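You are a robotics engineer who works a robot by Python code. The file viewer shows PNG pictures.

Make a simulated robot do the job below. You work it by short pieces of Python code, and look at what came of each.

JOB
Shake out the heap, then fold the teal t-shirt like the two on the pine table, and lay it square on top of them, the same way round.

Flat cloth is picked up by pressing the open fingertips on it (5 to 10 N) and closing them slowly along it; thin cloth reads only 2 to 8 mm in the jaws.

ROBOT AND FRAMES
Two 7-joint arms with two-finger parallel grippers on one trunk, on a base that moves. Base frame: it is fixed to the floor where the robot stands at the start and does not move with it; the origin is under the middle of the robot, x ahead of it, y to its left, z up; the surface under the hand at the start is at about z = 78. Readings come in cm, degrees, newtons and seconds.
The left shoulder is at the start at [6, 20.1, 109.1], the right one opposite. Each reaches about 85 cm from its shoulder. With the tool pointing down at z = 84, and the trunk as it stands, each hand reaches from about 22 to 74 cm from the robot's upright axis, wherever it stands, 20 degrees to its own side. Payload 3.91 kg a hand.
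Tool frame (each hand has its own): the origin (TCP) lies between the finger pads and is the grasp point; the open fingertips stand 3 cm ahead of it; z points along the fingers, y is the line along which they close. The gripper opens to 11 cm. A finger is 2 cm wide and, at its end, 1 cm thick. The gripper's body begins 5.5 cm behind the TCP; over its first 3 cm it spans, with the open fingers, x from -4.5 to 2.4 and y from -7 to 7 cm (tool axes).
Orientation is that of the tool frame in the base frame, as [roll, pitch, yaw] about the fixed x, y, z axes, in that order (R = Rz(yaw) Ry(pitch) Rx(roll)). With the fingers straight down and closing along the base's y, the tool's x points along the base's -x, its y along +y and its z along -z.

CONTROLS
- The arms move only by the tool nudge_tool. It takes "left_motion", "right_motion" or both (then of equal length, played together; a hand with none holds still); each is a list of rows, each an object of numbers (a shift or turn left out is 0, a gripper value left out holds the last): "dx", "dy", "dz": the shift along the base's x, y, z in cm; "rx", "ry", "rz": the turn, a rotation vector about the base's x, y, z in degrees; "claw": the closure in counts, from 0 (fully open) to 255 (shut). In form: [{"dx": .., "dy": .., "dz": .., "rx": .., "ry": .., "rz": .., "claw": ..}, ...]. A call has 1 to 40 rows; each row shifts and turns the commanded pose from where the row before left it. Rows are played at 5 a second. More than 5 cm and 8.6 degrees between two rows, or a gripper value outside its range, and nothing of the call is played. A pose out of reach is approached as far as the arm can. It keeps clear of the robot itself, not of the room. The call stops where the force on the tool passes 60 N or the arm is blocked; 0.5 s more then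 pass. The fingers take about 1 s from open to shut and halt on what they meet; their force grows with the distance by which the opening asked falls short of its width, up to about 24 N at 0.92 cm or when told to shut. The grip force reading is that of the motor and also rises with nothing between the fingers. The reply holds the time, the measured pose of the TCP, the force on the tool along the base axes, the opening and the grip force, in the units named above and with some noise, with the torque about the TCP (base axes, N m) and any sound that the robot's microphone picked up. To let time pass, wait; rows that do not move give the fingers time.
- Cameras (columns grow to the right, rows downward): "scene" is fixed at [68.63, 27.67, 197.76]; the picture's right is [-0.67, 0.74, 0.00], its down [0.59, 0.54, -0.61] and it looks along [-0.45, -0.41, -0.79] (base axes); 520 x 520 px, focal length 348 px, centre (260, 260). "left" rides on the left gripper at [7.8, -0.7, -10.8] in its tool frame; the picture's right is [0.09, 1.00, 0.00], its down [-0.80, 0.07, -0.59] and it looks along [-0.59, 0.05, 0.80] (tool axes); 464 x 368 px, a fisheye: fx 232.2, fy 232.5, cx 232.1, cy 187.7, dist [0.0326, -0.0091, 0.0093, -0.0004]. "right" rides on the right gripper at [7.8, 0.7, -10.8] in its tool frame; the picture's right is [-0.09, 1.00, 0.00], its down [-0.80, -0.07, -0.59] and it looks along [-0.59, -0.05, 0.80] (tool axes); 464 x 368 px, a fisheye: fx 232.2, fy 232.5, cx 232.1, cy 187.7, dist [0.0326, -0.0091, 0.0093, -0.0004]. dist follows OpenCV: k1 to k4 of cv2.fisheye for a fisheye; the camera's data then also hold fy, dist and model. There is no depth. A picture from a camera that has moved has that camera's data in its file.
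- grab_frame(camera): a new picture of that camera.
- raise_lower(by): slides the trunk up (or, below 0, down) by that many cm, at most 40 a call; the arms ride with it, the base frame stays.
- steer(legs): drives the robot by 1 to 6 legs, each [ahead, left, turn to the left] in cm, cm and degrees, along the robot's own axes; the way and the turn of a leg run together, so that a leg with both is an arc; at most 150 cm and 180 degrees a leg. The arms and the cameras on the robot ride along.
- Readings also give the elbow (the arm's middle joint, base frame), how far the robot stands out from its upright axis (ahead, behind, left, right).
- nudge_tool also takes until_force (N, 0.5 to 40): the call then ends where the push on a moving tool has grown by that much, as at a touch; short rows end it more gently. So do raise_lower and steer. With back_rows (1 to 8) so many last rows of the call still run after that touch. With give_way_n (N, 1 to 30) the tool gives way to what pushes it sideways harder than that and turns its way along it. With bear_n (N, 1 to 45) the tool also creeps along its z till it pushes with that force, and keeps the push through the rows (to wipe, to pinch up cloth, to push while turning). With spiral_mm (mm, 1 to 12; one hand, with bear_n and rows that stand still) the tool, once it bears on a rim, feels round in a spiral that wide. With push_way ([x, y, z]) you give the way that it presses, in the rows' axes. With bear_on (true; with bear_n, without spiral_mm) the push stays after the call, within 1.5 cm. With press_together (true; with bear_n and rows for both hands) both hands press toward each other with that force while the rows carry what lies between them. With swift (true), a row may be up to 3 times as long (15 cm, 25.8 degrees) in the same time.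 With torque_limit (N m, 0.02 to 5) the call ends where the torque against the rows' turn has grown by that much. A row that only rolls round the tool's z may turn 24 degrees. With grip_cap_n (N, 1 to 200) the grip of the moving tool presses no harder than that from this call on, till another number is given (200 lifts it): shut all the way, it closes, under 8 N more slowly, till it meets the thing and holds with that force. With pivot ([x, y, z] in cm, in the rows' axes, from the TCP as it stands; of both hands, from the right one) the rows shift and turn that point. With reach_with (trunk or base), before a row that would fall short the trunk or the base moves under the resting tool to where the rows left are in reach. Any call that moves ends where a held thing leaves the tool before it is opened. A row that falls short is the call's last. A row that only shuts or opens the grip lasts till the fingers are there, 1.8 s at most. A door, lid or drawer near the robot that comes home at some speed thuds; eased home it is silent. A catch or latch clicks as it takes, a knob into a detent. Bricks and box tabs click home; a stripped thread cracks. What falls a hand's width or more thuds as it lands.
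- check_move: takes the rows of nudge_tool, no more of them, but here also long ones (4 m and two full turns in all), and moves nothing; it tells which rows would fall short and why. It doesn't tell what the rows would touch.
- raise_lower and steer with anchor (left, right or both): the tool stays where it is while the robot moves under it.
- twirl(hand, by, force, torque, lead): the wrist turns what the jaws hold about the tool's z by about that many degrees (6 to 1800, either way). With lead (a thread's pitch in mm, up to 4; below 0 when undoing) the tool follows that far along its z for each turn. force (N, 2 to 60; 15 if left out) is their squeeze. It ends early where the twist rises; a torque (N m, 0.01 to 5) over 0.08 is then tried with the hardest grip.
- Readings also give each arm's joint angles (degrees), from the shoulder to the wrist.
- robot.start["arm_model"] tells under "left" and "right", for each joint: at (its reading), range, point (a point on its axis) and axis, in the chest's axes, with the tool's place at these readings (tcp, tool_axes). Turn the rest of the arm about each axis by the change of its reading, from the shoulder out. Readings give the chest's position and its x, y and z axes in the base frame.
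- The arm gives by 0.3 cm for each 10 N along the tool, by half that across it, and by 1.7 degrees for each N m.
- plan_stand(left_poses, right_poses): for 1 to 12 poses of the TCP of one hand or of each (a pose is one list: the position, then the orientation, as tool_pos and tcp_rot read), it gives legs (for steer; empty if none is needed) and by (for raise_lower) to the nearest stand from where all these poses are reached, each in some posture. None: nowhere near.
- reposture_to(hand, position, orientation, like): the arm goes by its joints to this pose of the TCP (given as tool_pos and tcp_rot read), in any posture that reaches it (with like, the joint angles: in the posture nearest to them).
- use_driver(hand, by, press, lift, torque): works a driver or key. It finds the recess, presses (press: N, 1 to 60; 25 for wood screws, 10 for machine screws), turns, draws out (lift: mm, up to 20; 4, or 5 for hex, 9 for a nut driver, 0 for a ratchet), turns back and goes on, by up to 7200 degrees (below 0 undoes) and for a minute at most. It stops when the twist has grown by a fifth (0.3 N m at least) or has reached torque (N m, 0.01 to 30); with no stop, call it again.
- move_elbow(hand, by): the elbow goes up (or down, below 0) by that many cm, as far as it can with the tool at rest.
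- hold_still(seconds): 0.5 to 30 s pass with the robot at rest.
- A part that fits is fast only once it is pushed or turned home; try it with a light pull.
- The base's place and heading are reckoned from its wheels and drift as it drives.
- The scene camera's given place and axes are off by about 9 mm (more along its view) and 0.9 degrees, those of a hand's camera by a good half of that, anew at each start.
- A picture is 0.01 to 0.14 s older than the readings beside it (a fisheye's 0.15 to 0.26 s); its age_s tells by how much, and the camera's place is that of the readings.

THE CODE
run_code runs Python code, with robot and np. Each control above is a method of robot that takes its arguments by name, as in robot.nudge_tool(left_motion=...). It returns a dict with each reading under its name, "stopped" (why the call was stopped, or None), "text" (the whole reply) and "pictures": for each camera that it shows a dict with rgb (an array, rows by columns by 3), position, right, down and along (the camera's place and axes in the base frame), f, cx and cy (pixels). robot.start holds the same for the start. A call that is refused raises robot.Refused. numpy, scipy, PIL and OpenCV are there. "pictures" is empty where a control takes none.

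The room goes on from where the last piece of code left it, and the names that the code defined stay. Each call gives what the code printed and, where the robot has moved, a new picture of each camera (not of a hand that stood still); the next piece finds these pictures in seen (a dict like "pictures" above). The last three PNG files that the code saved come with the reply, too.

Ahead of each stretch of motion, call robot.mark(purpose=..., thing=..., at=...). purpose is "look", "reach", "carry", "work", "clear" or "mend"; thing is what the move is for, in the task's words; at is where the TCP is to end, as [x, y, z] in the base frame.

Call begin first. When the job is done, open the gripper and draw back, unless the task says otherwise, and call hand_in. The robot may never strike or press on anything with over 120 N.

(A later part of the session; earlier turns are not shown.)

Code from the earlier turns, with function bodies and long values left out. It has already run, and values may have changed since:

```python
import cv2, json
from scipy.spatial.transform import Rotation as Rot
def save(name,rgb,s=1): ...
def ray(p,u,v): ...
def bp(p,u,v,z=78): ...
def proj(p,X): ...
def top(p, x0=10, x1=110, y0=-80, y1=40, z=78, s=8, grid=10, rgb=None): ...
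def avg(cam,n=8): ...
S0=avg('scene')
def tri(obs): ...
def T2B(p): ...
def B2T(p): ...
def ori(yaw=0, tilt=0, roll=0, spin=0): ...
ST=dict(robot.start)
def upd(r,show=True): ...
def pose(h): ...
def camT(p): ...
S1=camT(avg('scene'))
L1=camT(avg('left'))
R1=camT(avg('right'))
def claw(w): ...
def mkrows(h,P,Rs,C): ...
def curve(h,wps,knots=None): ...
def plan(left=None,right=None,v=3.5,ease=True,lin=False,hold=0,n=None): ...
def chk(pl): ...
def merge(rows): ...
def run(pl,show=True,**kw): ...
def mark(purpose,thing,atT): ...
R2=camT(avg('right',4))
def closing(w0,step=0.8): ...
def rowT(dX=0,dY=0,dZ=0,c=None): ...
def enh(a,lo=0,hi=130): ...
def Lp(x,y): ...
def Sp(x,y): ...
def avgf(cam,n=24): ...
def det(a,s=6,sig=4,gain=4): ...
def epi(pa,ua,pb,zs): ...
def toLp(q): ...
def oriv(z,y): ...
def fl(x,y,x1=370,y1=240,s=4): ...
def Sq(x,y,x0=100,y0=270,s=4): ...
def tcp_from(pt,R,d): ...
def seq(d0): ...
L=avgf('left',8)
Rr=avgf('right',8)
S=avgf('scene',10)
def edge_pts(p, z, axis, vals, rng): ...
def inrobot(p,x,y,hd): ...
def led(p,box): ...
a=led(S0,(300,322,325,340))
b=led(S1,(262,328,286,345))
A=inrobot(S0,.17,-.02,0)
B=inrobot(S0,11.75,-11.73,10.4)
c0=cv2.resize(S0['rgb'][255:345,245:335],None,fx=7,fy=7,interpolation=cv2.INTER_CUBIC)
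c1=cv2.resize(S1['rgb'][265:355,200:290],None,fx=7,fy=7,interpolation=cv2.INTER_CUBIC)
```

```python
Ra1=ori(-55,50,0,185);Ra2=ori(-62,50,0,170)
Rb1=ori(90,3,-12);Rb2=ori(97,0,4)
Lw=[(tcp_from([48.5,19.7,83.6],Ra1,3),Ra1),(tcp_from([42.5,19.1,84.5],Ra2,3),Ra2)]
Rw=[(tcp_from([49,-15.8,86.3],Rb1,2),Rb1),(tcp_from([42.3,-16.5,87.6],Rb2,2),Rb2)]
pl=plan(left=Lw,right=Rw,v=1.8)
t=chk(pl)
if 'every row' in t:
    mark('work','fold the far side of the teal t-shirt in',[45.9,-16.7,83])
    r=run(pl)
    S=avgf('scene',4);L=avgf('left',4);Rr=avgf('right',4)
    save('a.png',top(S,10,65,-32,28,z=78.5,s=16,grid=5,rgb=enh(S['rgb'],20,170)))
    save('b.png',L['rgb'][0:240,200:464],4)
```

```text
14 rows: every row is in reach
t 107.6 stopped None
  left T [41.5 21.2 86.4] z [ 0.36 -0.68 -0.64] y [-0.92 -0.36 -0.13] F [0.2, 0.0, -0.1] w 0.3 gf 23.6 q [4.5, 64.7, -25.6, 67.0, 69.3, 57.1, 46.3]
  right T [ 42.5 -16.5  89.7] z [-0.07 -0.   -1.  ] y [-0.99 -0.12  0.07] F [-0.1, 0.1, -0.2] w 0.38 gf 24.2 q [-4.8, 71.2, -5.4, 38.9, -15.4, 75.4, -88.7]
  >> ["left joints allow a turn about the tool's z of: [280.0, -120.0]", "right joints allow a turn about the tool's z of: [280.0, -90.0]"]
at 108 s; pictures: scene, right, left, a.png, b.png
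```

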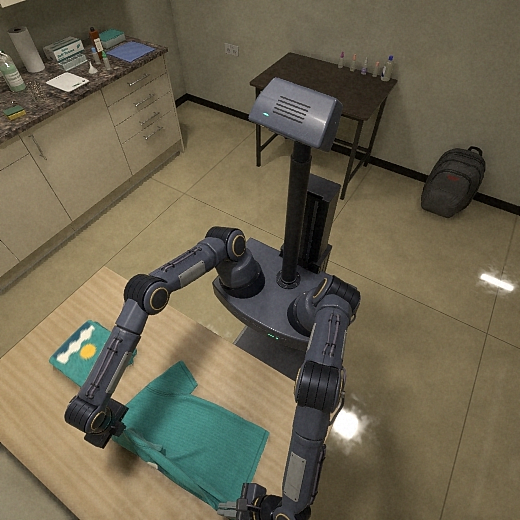

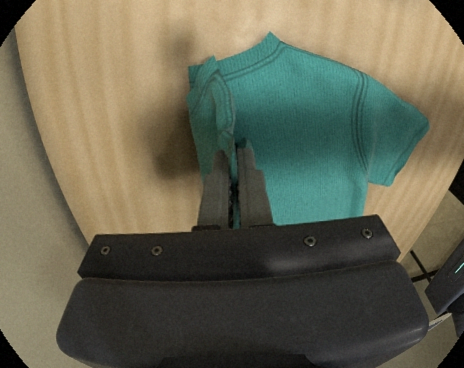

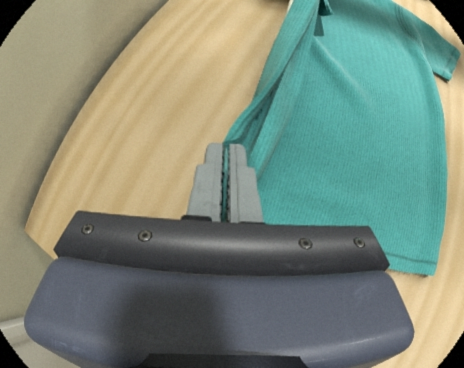

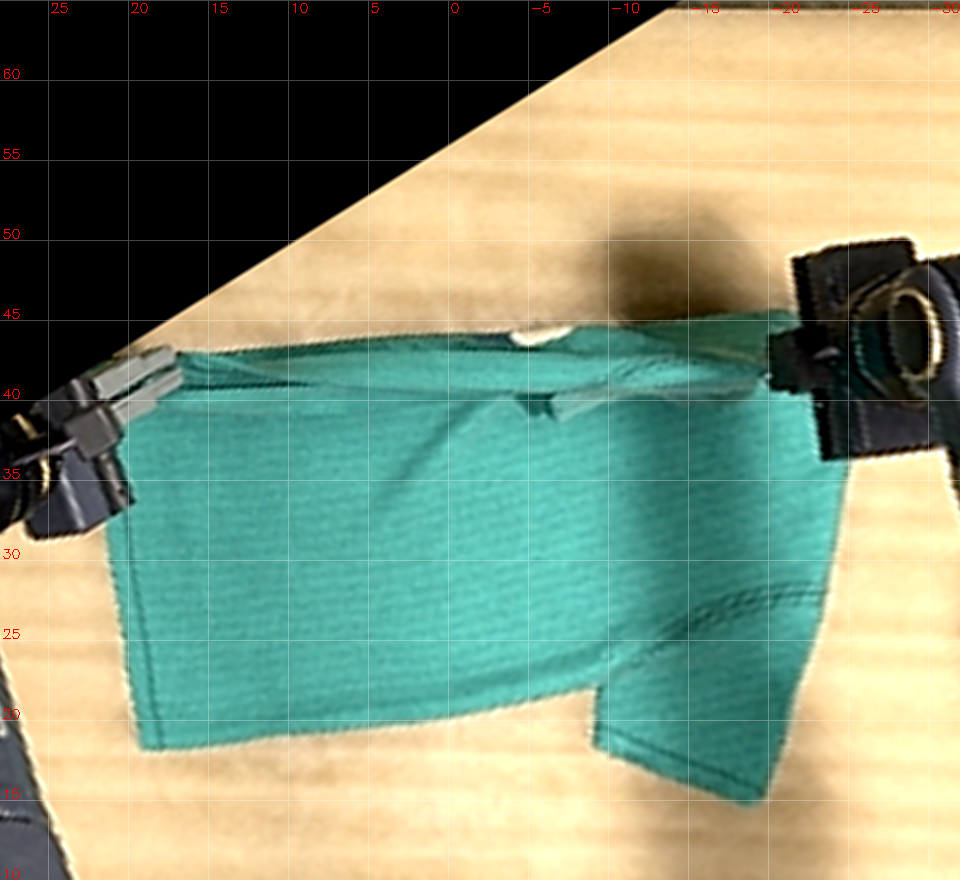

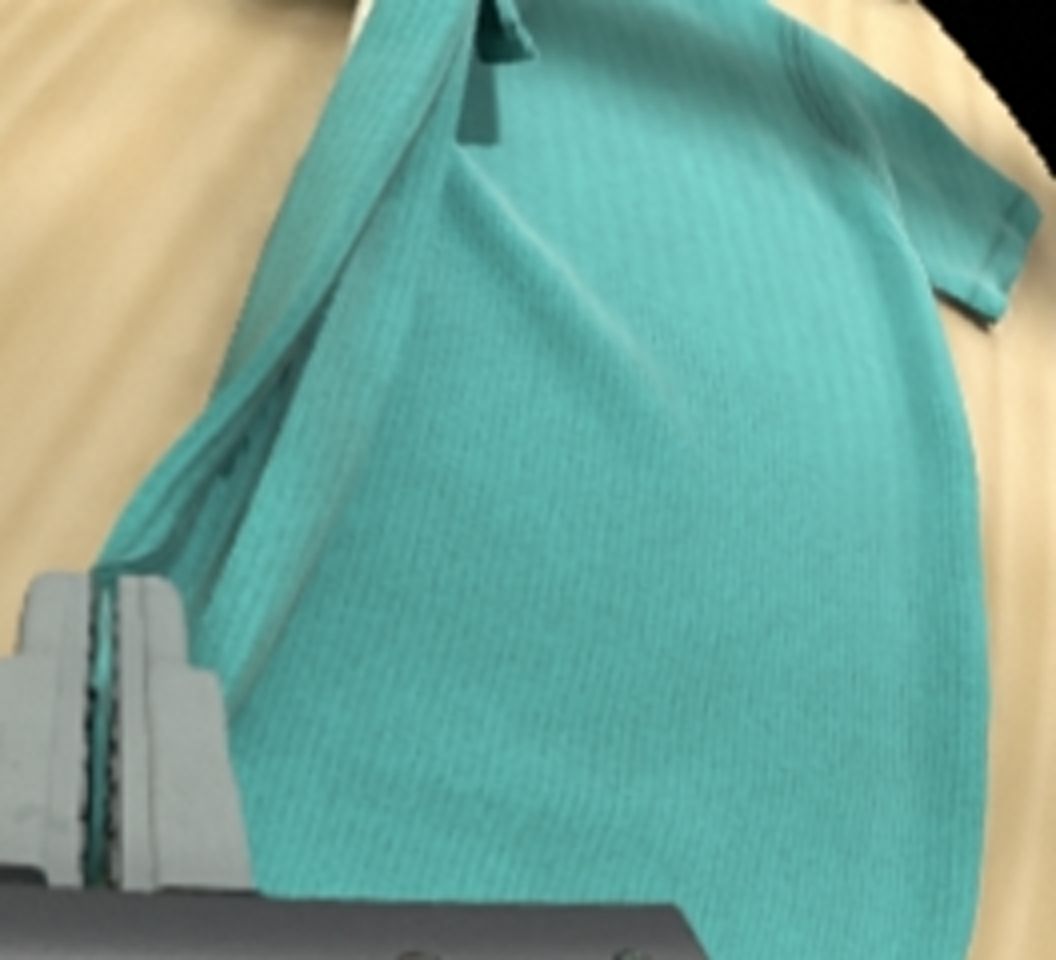

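```python
Rr=avgf('right',8);L=avgf('left',8)
save('a.png',top(Rr,10,60,-32,8,z=78.7,s=22,grid=5))
save('b.png',top(L,10,60,-22,28,z=78.7,s=18,grid=5))
save('c.png',Rr['rgb'][20:240,160:330],5)
```

```text
at 108 s; pictures: a.png, b.png, c.png
```

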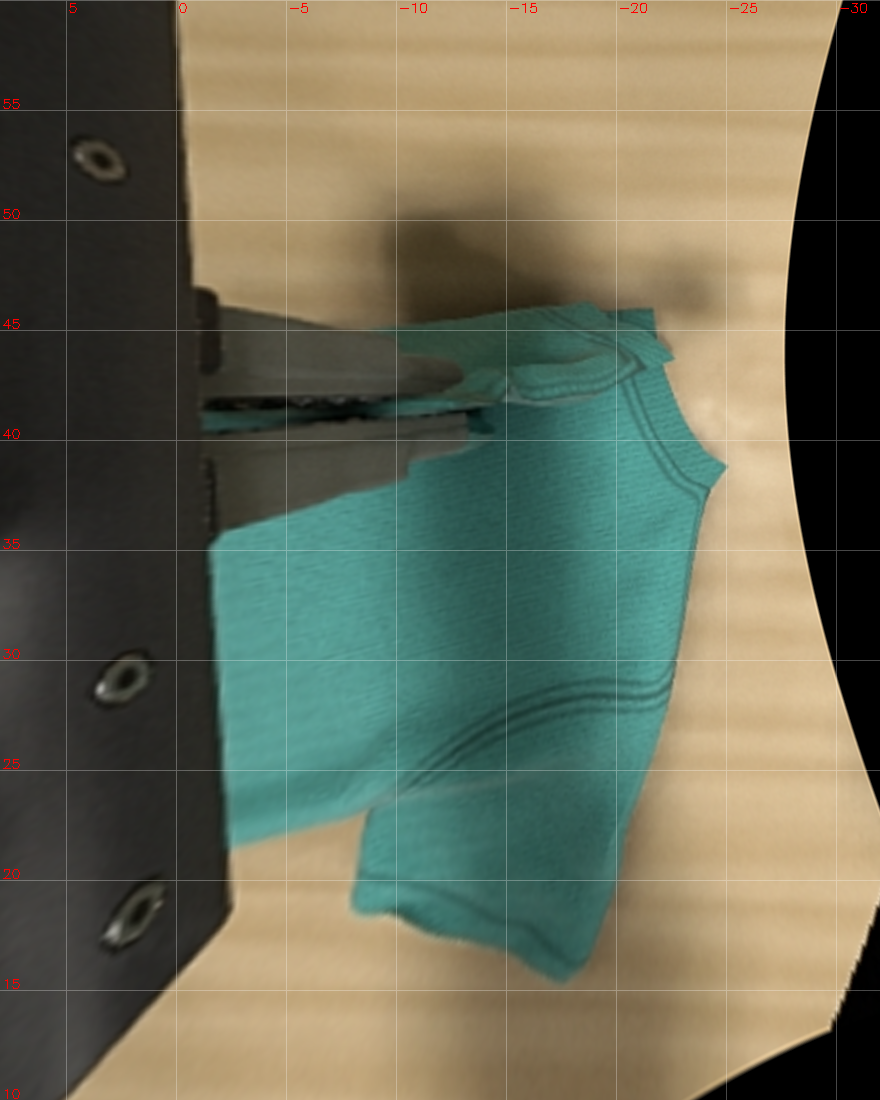

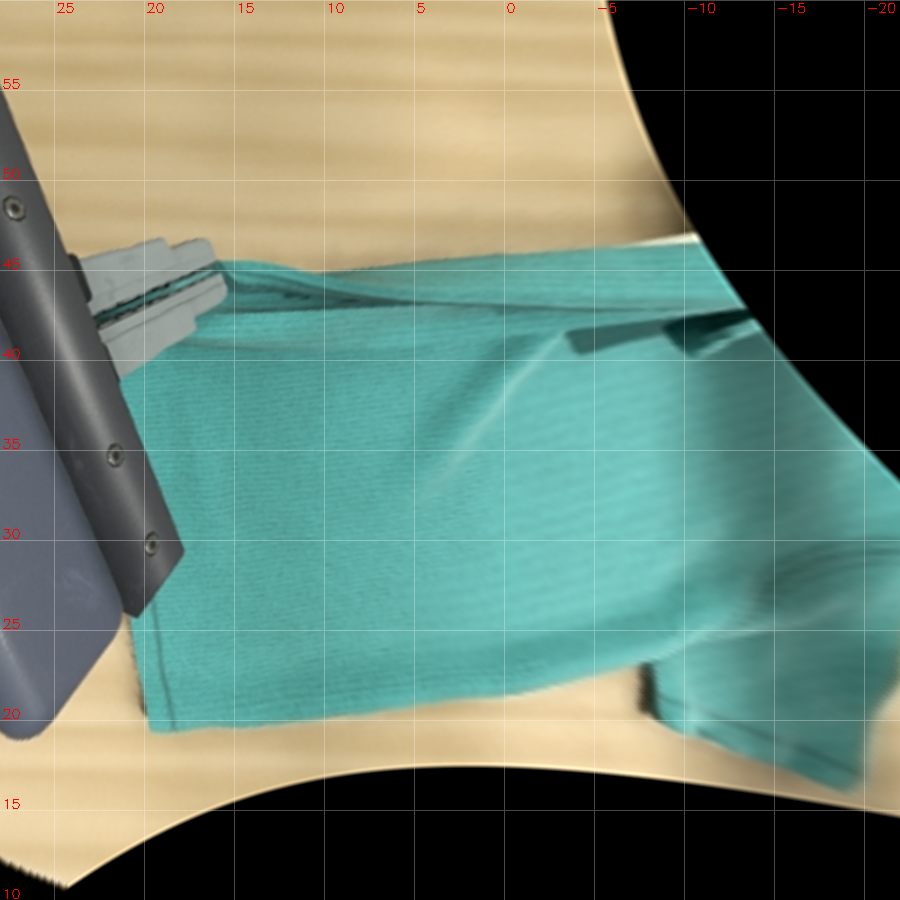

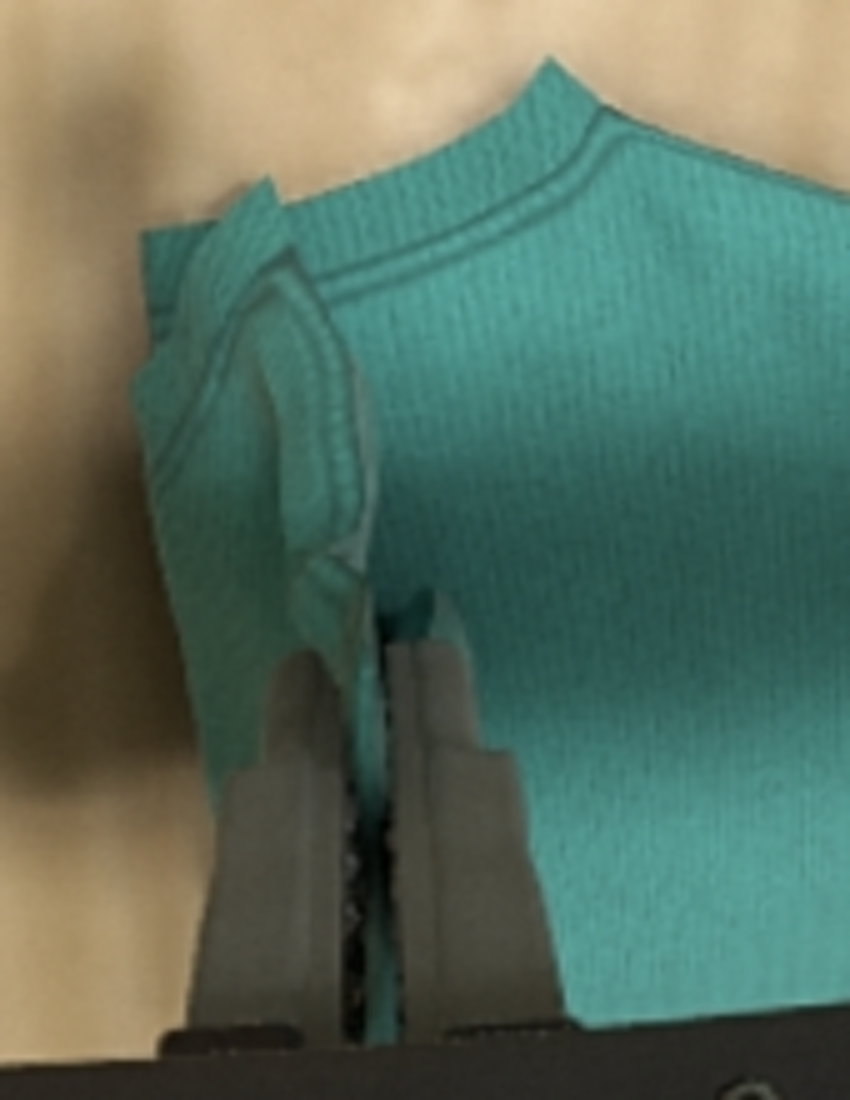

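```python
Ra3=ori(-66,50,0,155);Ra4=ori(-68,50,0,145)
Rb3=ori(100,0,6);Rb4=ori(100,0,-3)
Lw=[(tcp_from(p_,R_,3),R_) for p_,R_ in [([42,19,83.9],Ra2),([41.5,18.9,82.8],Ra3),([40.9,18.8,81.5],Ra3),([40.4,18.8,80.4],Ra4)]]
Rw=[(tcp_from(p_,R_,2),R_) for p_,R_ in [([41,-16.7,86.2],Rb3),([42,-16.8,84.2],Rb3),([44.3,-16.8,82.3],ori(100,0,1)),([45.9,-16.8,81.0],Rb4)]]
pl=plan(left=Lw,right=Rw,v=1.4)
t=chk(pl)
if 'every row' in t:
    r=run(pl)
    S=avgf('scene',4);L=avgf('left',4);Rr=avgf('right',4)
    save('a.png',top(S,10,65,-32,28,z=78.5,s=16,grid=5,rgb=enh(S['rgb'],20,170)))
    save('b.png',top(L,10,60,-22,28,z=79.5,s=18,grid=5))
    save('c.png',top(Rr,25,60,-30,0,z=79.3,s=26,grid=5))
```

```text
18 rows: every row is in reach
t 112.4 stopped None
  left T [39.6 20.9 82.3] z [ 0.28 -0.71 -0.65] y [-0.9   0.04 -0.44] F [0.2, -0.2, 0.6] w 0.31 gf 23.8 q [8.6, 68.8, -21.3, 64.9, 64.5, 58.0, 16.8]
  right T [ 45.8 -16.8  83. ] z [ 0.05  0.01 -1.  ] y [-0.98 -0.17 -0.05] F [-0.5, 0.3, 0.4] w 0.39 gf 24.2 q [-1.5, 79.9, -4.5, 32.3, -16.4, 65.9, -92.9]
  >> ["left joints allow a turn about the tool's z of: [240.0, -150.0]", "right joints allow a turn about the tool's z of: [280.0, -80.0]"]
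at 113 s; pictures: scene, right, left, a.png, b.png, c.png
```

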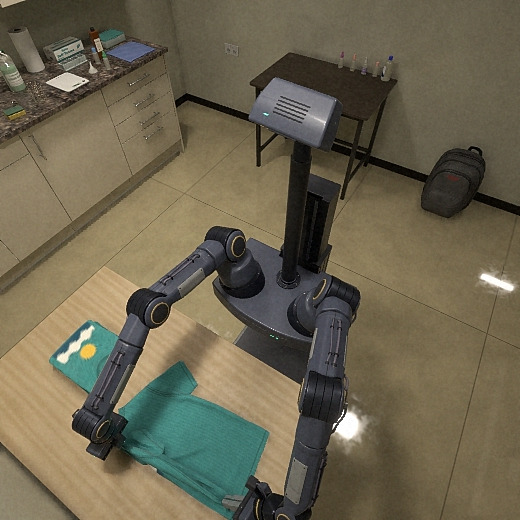

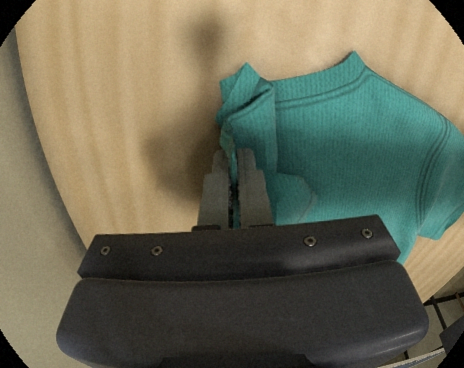

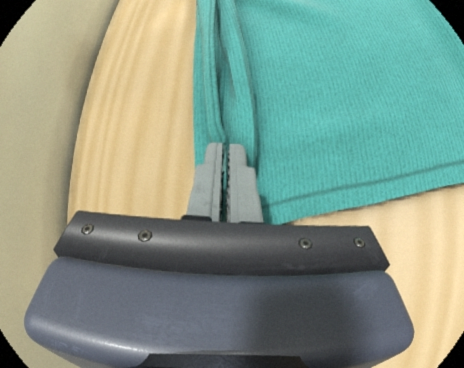

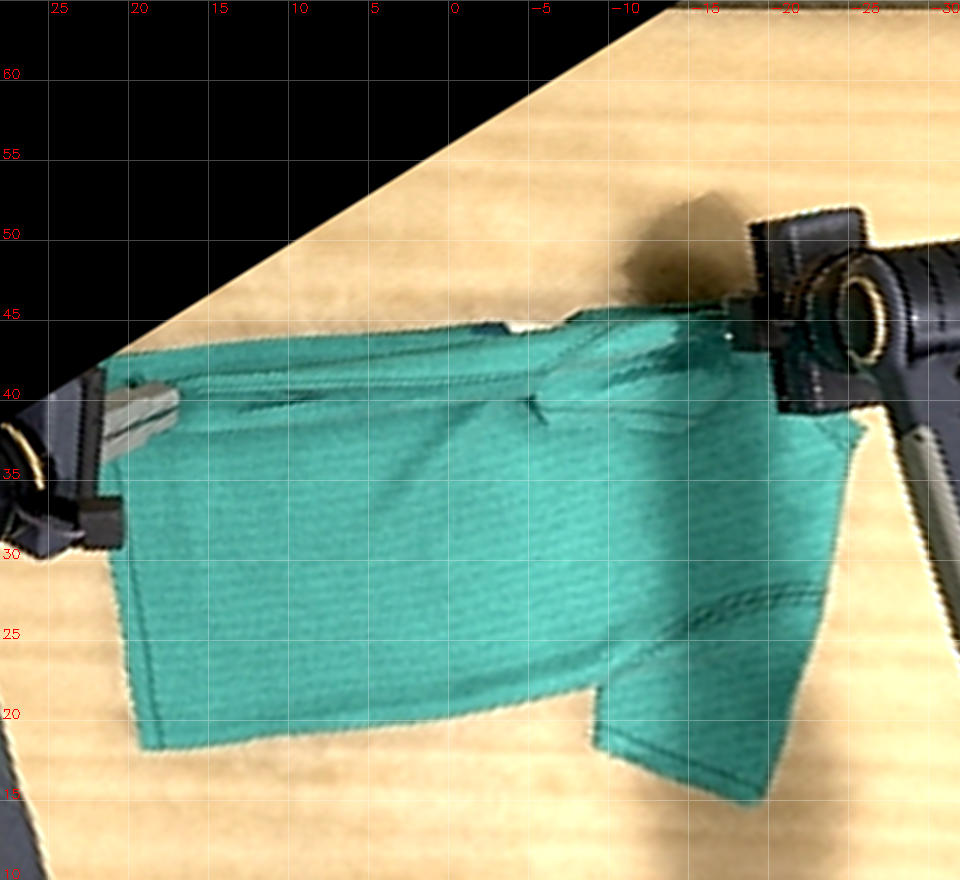

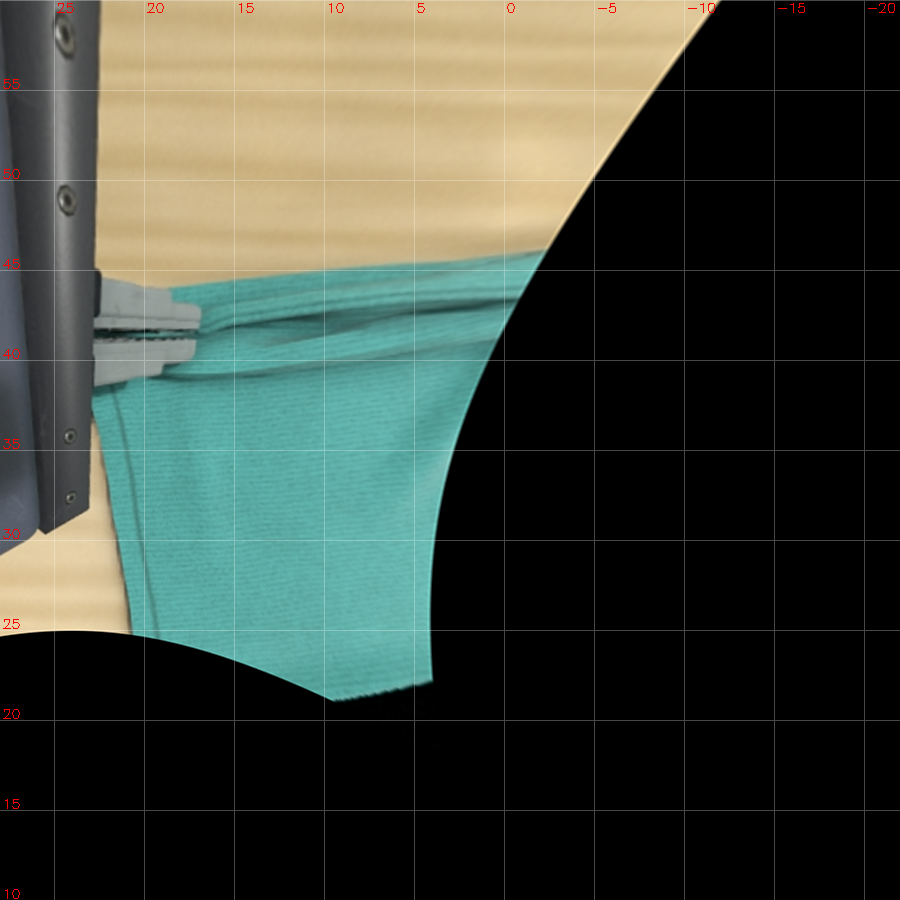

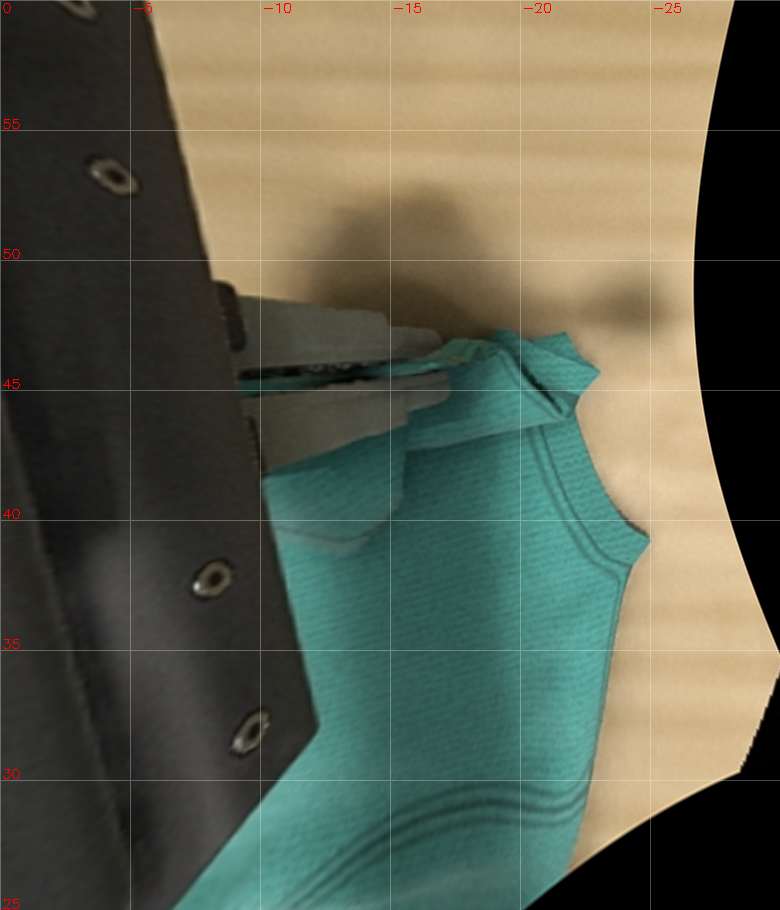

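```python
def handcam(h,p,R):
    s=1 if h=='left' else -1
    b=dict(L if h=='left' else Rr);p0,R0_=pose(h)
    b['position']=np.array(p)+R@(R0_.T@(b['position']-p0))
    for k in('right','down','along'):b[k]=R@(R0_.T@b[k])
    return b
A=handcam('left',[15,21.1,125.5],ori(-65,55,0,175));B=handcam('right',[15.6,-17.2,125.5],ori(72,30))
X,e=tri([(A,338,217),(B,*fl(60,742)),(S1,271.3,334.9)]);print('led',X,e)
for q in [(85,760),(82,850),(50,680),(20,600)]:
    d=ray(B,*fl(*q));o=B['position'];print(q,[(o+d*(x-o[0])/d[0]).round(1).tolist() for x in (X[0],X[0]-1)])
A2=handcam('left',[15,21.1,125.5],ori(-65,55,0,175))
for q in [(333,217),(335,200),(343,170)]:
    d=ray(A2,*q);o=A2['position'];print(q,[(o+d*(x-o[0])/d[0]).round(1).tolist() for x in (X[0],X[0]-1)])
```

```text
led [-5.1  5.8 89.6] [0.72, 0.11, 0.82]
(85, 760) [[-5.1, 7.7, 85.4], [-6.1, 9.9, 82.6]]
(82, 850) [[-5.1, 0.6, 86.6], [-6.1, 2.4, 83.9]]
(50, 680) [[-5.1, 9.3, 91.0], [-6.1, 11.6, 88.6]]
(20, 600) [[-5.1, 11.1, 95.8], [-6.1, 13.5, 93.7]]
(333, 217) [[-5.1, 5.0, 84.5], [-6.1, 3.9, 81.6]]
(335, 200) [[-5.1, -0.6, 82.0], [-6.1, -2.0, 78.9]]
(343, 170) [[-5.1, -10.4, 81.5], [-6.1, -12.3, 78.4]]
at 113 s; pictures: none, as the robot has not moved
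```

```python
mark('mend','far side of the teal t-shirt (get within reach to pull the pleat out)',pose('right')[0])
r=upd(robot.raise_lower(by=3.5,anchor='both'))
print(r['text'].split('\n')[-3:])
if not r['stopped']:
    r=upd(robot.steer(legs=[[11.0,-7.0,9.6]],anchor='both'))
    print(r['text'])
    print(B2T(ST['chest position']))
    S=avgf('scene',4);L=avgf('left',4);Rr=avgf('right',4)
    save('c.png',top(Rr,25,60,-30,0,z=79.3,s=26,grid=5))
```

```text
t 114.1 stopped None
  left T [39.6 20.9 82.3] z [ 0.28 -0.71 -0.65] y [-0.9   0.04 -0.44] F [0.3, -0.3, 0.3] w 0.31 gf 23.9 q [10.1, 73.3, -21.4, 62.0, 66.2, 57.5, 14.7]
  right T [ 45.8 -16.8  83. ] z [ 0.05  0.01 -1.  ] y [-0.98 -0.17 -0.05] F [-0.3, 0.2, 0.5] w 0.38 gf 24.2 q [-0.8, 84.1, -6.3, 29.6, -14.6, 64.1, -93.7]
['stands out: [75.0, 29.0, 41.0, 29.0]', 'chest position: [11.89, -11.63, 112.37]', 'chest axes: [[0.9835, 0.1811, -0.0031], [-0.1811, 0.9835, -0.0004], [0.003, 0.0009, 1.0]]']
t 117.3 stopped None
  left T [39.3 21.2 82.4] z [ 0.29 -0.71 -0.64] y [-0.9   0.03 -0.44] F [0.4, -0.3, 0.2] w 0.31 gf 23.4 q [9.0, 67.4, -18.9, 78.8, 63.7, 55.9, 1.3]
  right T [ 45.7 -16.4  83. ] z [ 0.05  0.   -1.  ] y [-0.98 -0.18 -0.05] F [0.0, 0.0, 0.4] w 0.38 gf 24.2 q [-3.6, 60.7, -12.5, 83.0, -16.7, 34.2, -79.5]
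clock: 117.3
left_tool_pos: [69.88, 19.82, 82.37]
left_tcp_rot: [-145.8, -38.8, -104.7]
left_ft_force: [0.4, -0.3, 0.2]
left_wrist_torque: [-0.02, 0.1, 0.06]
left_grip_width: 0.31
left_finger_force: 23.4
left_joint angles: [9.0, 67.4, -18.9, 78.8, 63.7, 55.9, 1.3]
left_elbow: [48.3, 24.6, 122.9]
right_tool_pos: [82.9, -16.06, 83.01]
right_tcp_rot: [-177.3, -0.3, -69.3]
right_ft_force: [0.0, 0.0, 0.4]
right_wrist_torque: [0.01, 0.03, -0.03]
right_grip_width: 0.38
right_finger_force: 24.2
right_joint angles: [-3.6, 60.7, -12.5, 83.0, -16.7, 34.2, -79.5]
right_elbow: [65.5, -25.9, 128.6]
trunk travel left (down, up): [-56.8, 2.2]
robot x, y, heading: [24.12, -15.24, 20.5]
stands out: [60.0, 29.0, 38.0, 31.0]
chest position: [24.19, -15.44, 112.38]
chest axes: [[0.9378, 0.3471, -0.0027], [-0.3472, 0.9378, -0.0001], [0.0025, 0.0011, 1.0]]
[-11.97077646  -5.24013185 112.38      ]
at 117 s; pictures: scene, right, c.png
```

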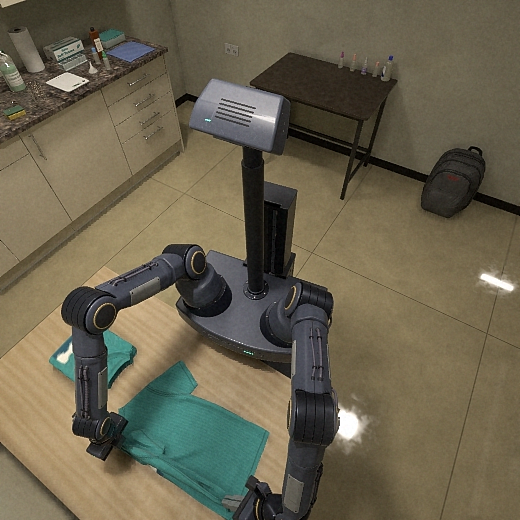

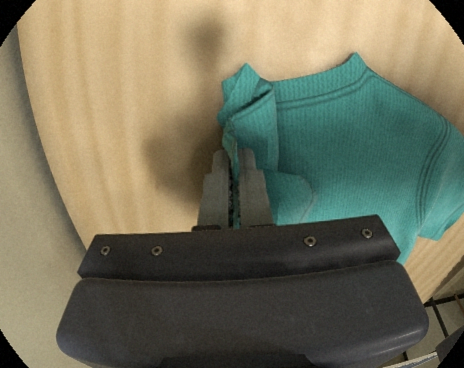

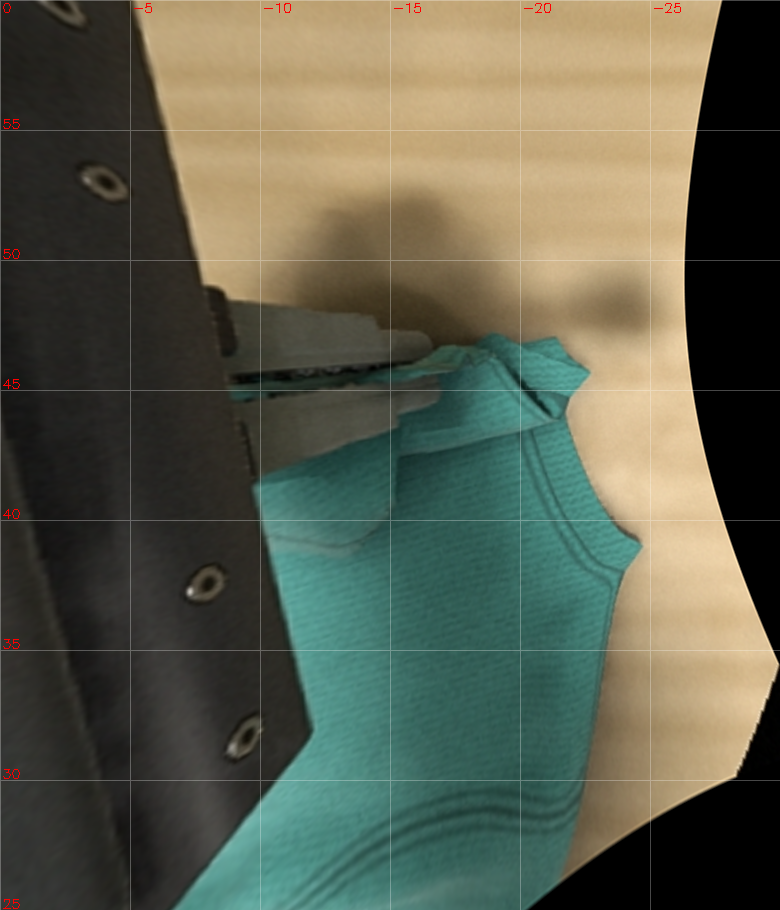

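```python
p,R=pose('right')
pl=plan(right=[(p+[0,0,3],R,claw(2.4)),([41,-13.5,89],ori(100,0,0),claw(4.5))],v=2)
pl['right_motion']=[dict(claw=claw(2.4))]+[dict(x,claw=min(x['claw'],claw(2.4))) for x in pl['right_motion']]
t=chk(pl)
if 'every row' in t:
    mark('mend','far sleeve of the teal t-shirt',[41,-13.5,82])
    r=run(pl)
    S=avgf('scene',4);Rr=avgf('right',6)
    save('a.png',Rr['rgb'][0:240,120:380],4)
    save('c.png',top(Rr,25,60,-30,0,z=79.3,s=26,grid=5))
```

```text
8 rows: every row is in reach
t 119.9 stopped None
  left T [39.4 21.2 82.3] z [ 0.29 -0.71 -0.64] y [-0.9   0.03 -0.44] F [0.3, -0.1, 0.2] w 0.31 gf 24.2 q [9.0, 67.5, -18.9, 78.6, 63.7, 55.9, 1.4]
  right T [ 41.  -13.5  89. ] z [ 0.  0. -1.] y [-0.99 -0.17 -0.  ] F [0.3, -0.4, 0.0] w 4.32 gf 0.2 q [-11.0, 51.4, -12.6, 92.6, -16.5, 38.7, -73.8]
  >> ["right joints allow a turn about the tool's z of: [300.0, -120.0]"]
at 120 s; pictures: scene, right, a.png, c.png
```

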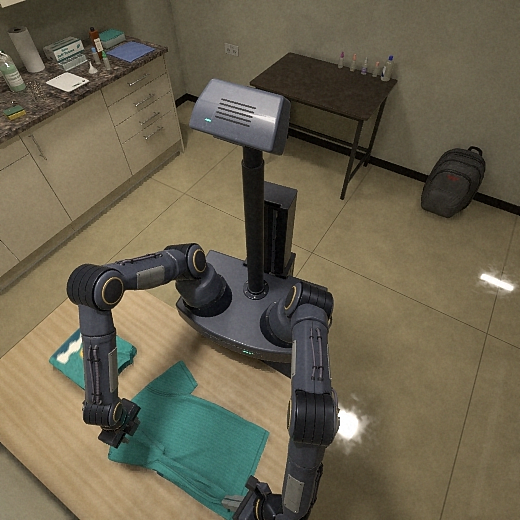

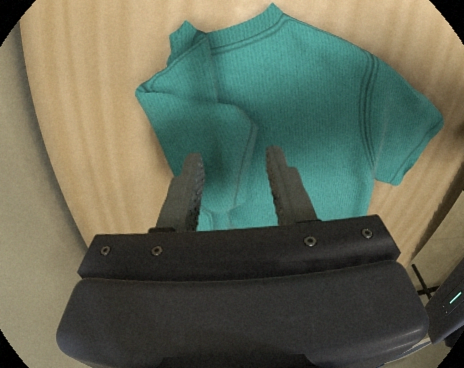

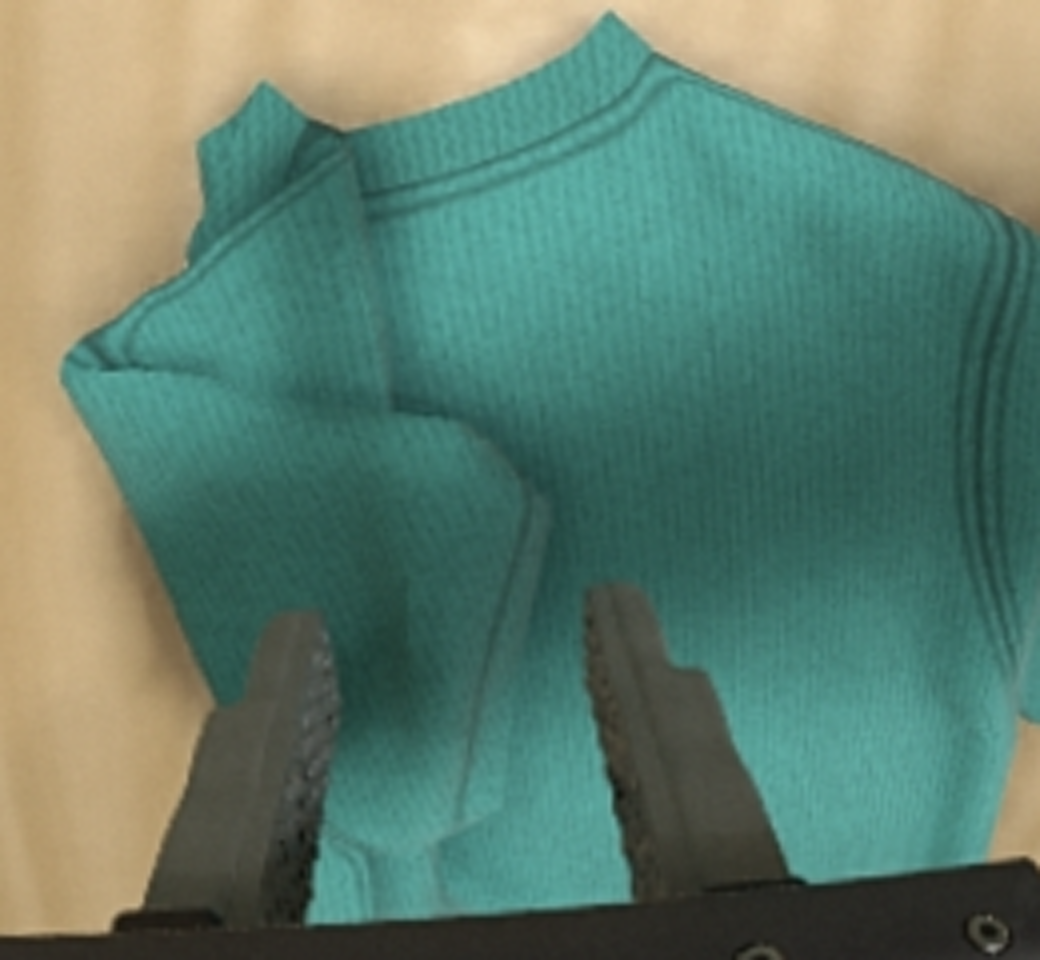

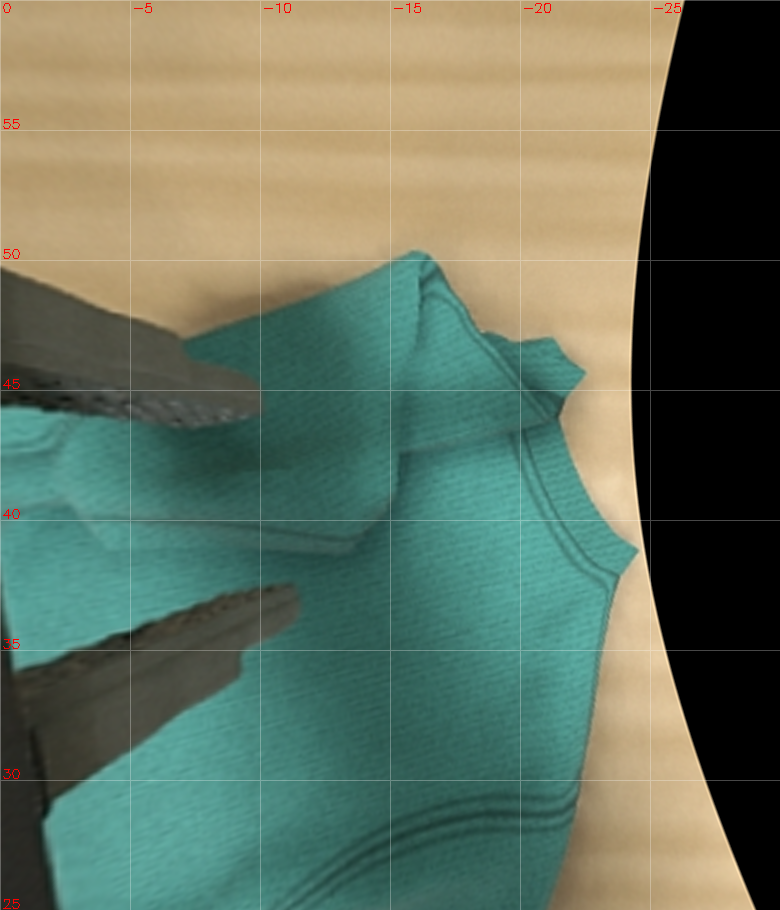

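```python
R=ori(93,0,0)
run(plan(right=[([39.6,-12.1,83.6],R,claw(4.2))],v=2),False)
r=run(plan(right=[([39.6,-12.1,82.0],R,claw(4.2))],n=3,ease=False),until_force=3)
Rr=avgf('right',3);save('a.png',Rr['rgb'][60:240,140:340],5)
```

```text
>> ["right joints allow a turn about the tool's z of: [300.0, -140.0]"]
t 122.4 stopped None
  left T [39.3 21.2 82.4] z [ 0.29 -0.71 -0.64] y [-0.9   0.03 -0.44] F [0.4, -0.2, 0.3] w 0.31 gf 24.1 q [9.0, 67.4, -18.9, 78.7, 63.7, 55.9, 1.3]
  right T [ 39.6 -12.1  82. ] z [ 0.  0. -1.] y [-1.   -0.05 -0.  ] F [0.1, -0.4, 1.4] w 4.32 gf 0.3 q [-11.3, 60.9, -14.4, 92.7, -15.2, 29.2, -65.8]
  >> ["right joints allow a turn about the tool's z of: [300.0, -140.0]"]
at 122 s; pictures: scene, right, a.png
```

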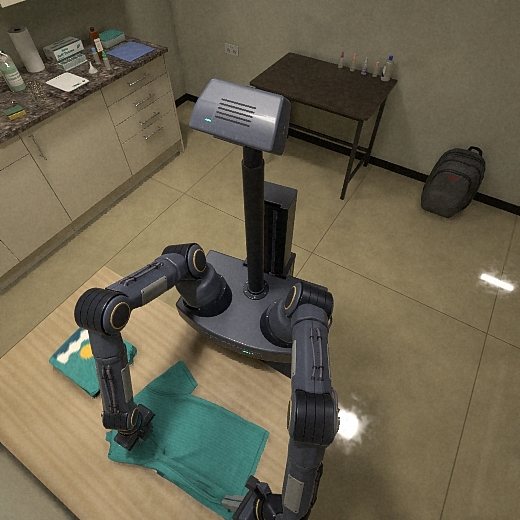

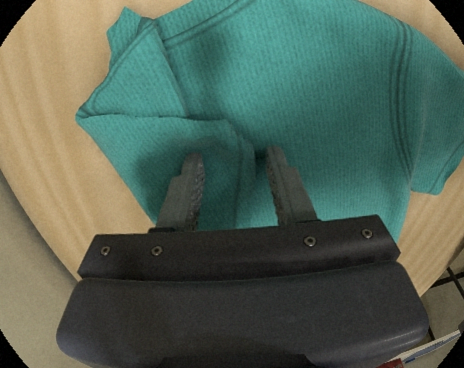

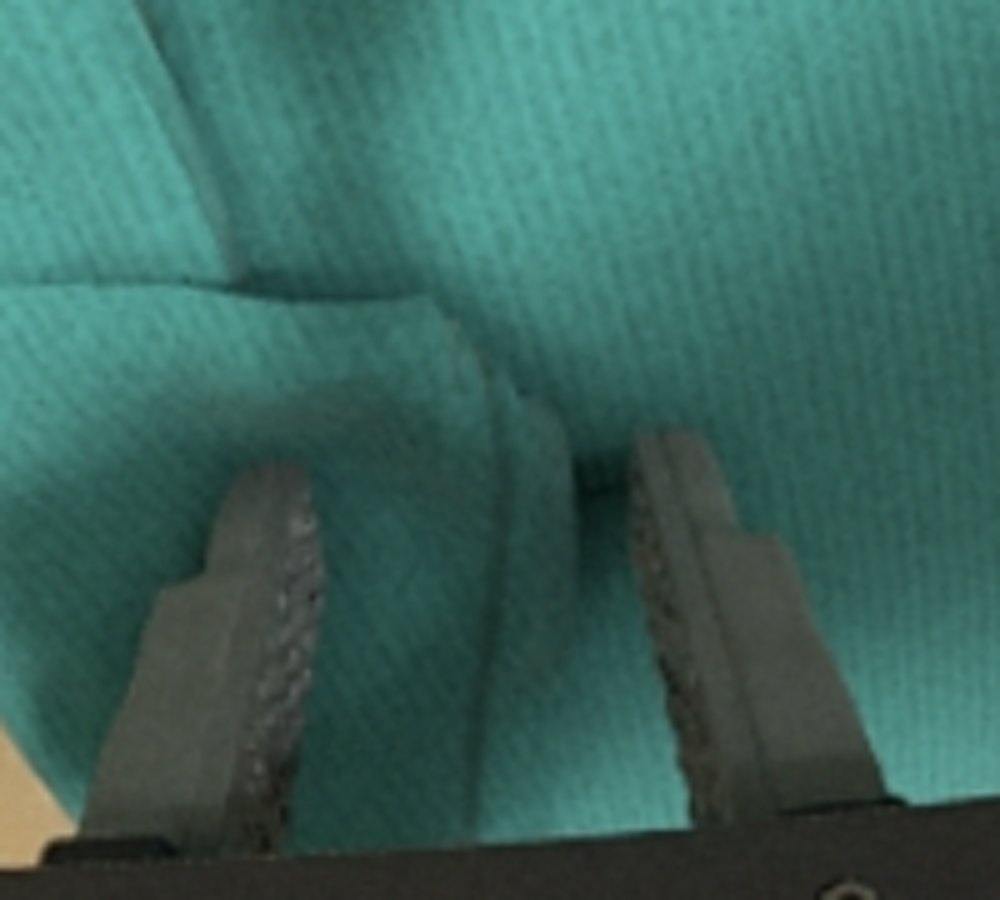

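```python
def pinch_rows(w0,dirT,frac=1.0,step=.7):
    ws=list(np.arange(w0-step,1.35,-step))+[0.3];rows=[];w=w0
    for x in ws:
        d=np.array(dirT,float)*(w-x)/2*frac;rows.append(rowT(*d,claw(x) if x>1 else 255));w=x
    return rows+[dict(claw=255)]
rows=pinch_rows(4.3,[1,.05,0],.9)
r=run({'right_motion':rows})
if ST['right_grip_width']>.1:
    p,R=pose('right')
    r=run(plan(right=[(p+[1.5,0,5],R)],v=2))
Rr=avgf('right',3);save('a.png',Rr['rgb'][20:240,120:360],4)
```

```text
t 123.8 stopped None
  left T [39.3 21.2 82.4] z [ 0.29 -0.71 -0.64] y [-0.9   0.03 -0.44] F [0.4, -0.2, 0.2] w 0.31 gf 24.0 q [9.0, 67.4, -18.9, 78.7, 63.7, 55.9, 1.3]
  right T [ 41.4 -12.   82. ] z [-0. -0. -1.] y [-1.   -0.05  0.  ] F [-1.0, -0.1, 1.1] w 0.29 gf 24.2 q [-10.1, 62.2, -13.6, 88.2, -15.0, 32.3, -66.8]
  >> ["right joints allow a turn about the tool's z of: [290.0, -130.0]"]
t 125.2 stopped None
  left T [39.3 21.2 82.4] z [ 0.29 -0.71 -0.64] y [-0.9   0.03 -0.44] F [0.3, -0.2, 0.3] w 0.31 gf 24.3 q [9.0, 67.4, -18.9, 78.7, 63.7, 55.9, 1.3]
  right T [ 43.  -11.9  87. ] z [ 0.  0. -1.] y [-1.   -0.05 -0.  ] F [0.0, -0.1, 0.0] w 0.29 gf 24.2 q [-11.0, 56.7, -12.6, 86.5, -14.9, 39.5, -67.7]
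  >> ["right joints allow a turn about the tool's z of: [290.0, -130.0]"]
at 125 s; pictures: scene, right, a.png
```

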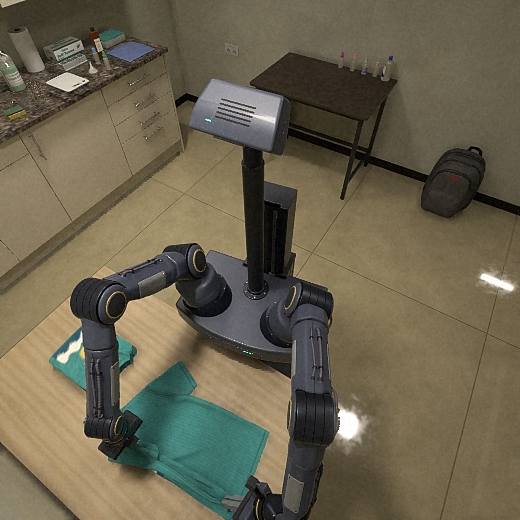

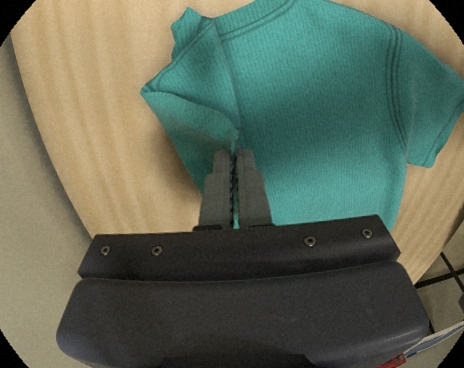

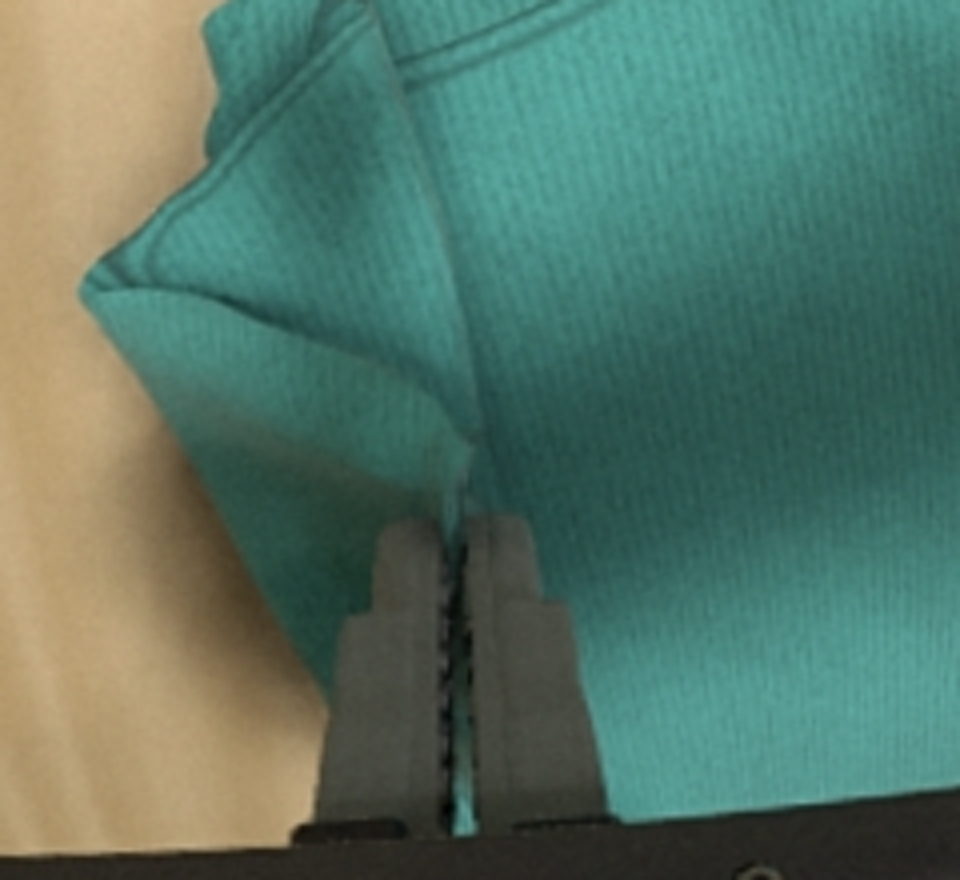

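```python
C0=np.array([44.0,-23.2]);
def nu(n,u,h,ang=11):
    a=np.radians(ang);return np.array([C0[0]+n*np.cos(a)-u*np.sin(a),C0[1]+n*np.sin(a)+u*np.cos(a),78.4+h])
Lw=[(tcp_from(p_,R_,3),R_) for p_,R_ in [([42,19.3,82],ori(-64,50,0,160)),([47,20,82.3],ori(-62,50,0,180)),([51.5,20.8,80.6],ori(-60,50,0,198))]]
Rw=[(tcp_from(p_,R_,3),R_) for p_,R_ in [([48,-10.8,87.5],ori(97,0,-8)),([55,-8.8,88],ori(102,0,-22)),(nu(20,12.5,7,12),ori(105,0,-35))]]
pl=plan(left=Lw,right=Rw,v=2.2)
t=chk(pl);print(Rw[-1][0])
if 'every row' in t:
    mark('mend','pleat in the far side of the teal t-shirt',Rw[-1][0])
    r=run(pl)
    S=avgf('scene',4);L=avgf('left',4);Rr=avgf('right',4)
    save('a.png',top(S,10,65,-32,28,z=78.7,s=16,grid=5,rgb=enh(S['rgb'],20,170)))
    save('b.png',top(L,20,65,-25,28,z=79.2,s=17,grid=5))
    save('c.png',top(Rr,25,68,-30,5,z=79,s=22,grid=5))
```

```text
17 rows: every row is in reach
[59.301959   -7.26027869 87.85745613]
t 129.8 stopped None
  left T [50.3 22.8 82.5] z [ 0.38 -0.66 -0.64] y [-0.72 -0.65  0.24] F [-0.1, 0.1, -0.4] w 0.3 gf 23.5 q [6.3, 78.7, -24.9, 52.2, 68.0, 60.4, 73.7]
  right T [59.3 -7.3 87.8] z [ 0.56  0.15 -0.82] y [-0.79 -0.21 -0.58] F [-1.0, -0.3, 0.7] w 0.29 gf 24.3 q [-11.3, 66.8, -16.4, 71.3, -22.3, 9.8, -71.3]
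  >> ["left joints allow a turn about the tool's z of: [260.0, -100.0]", "right joints allow a turn about the tool's z of: [310.0, -130.0]"]
at 130 s; pictures: scene, right, left, a.png, b.png, c.png
```

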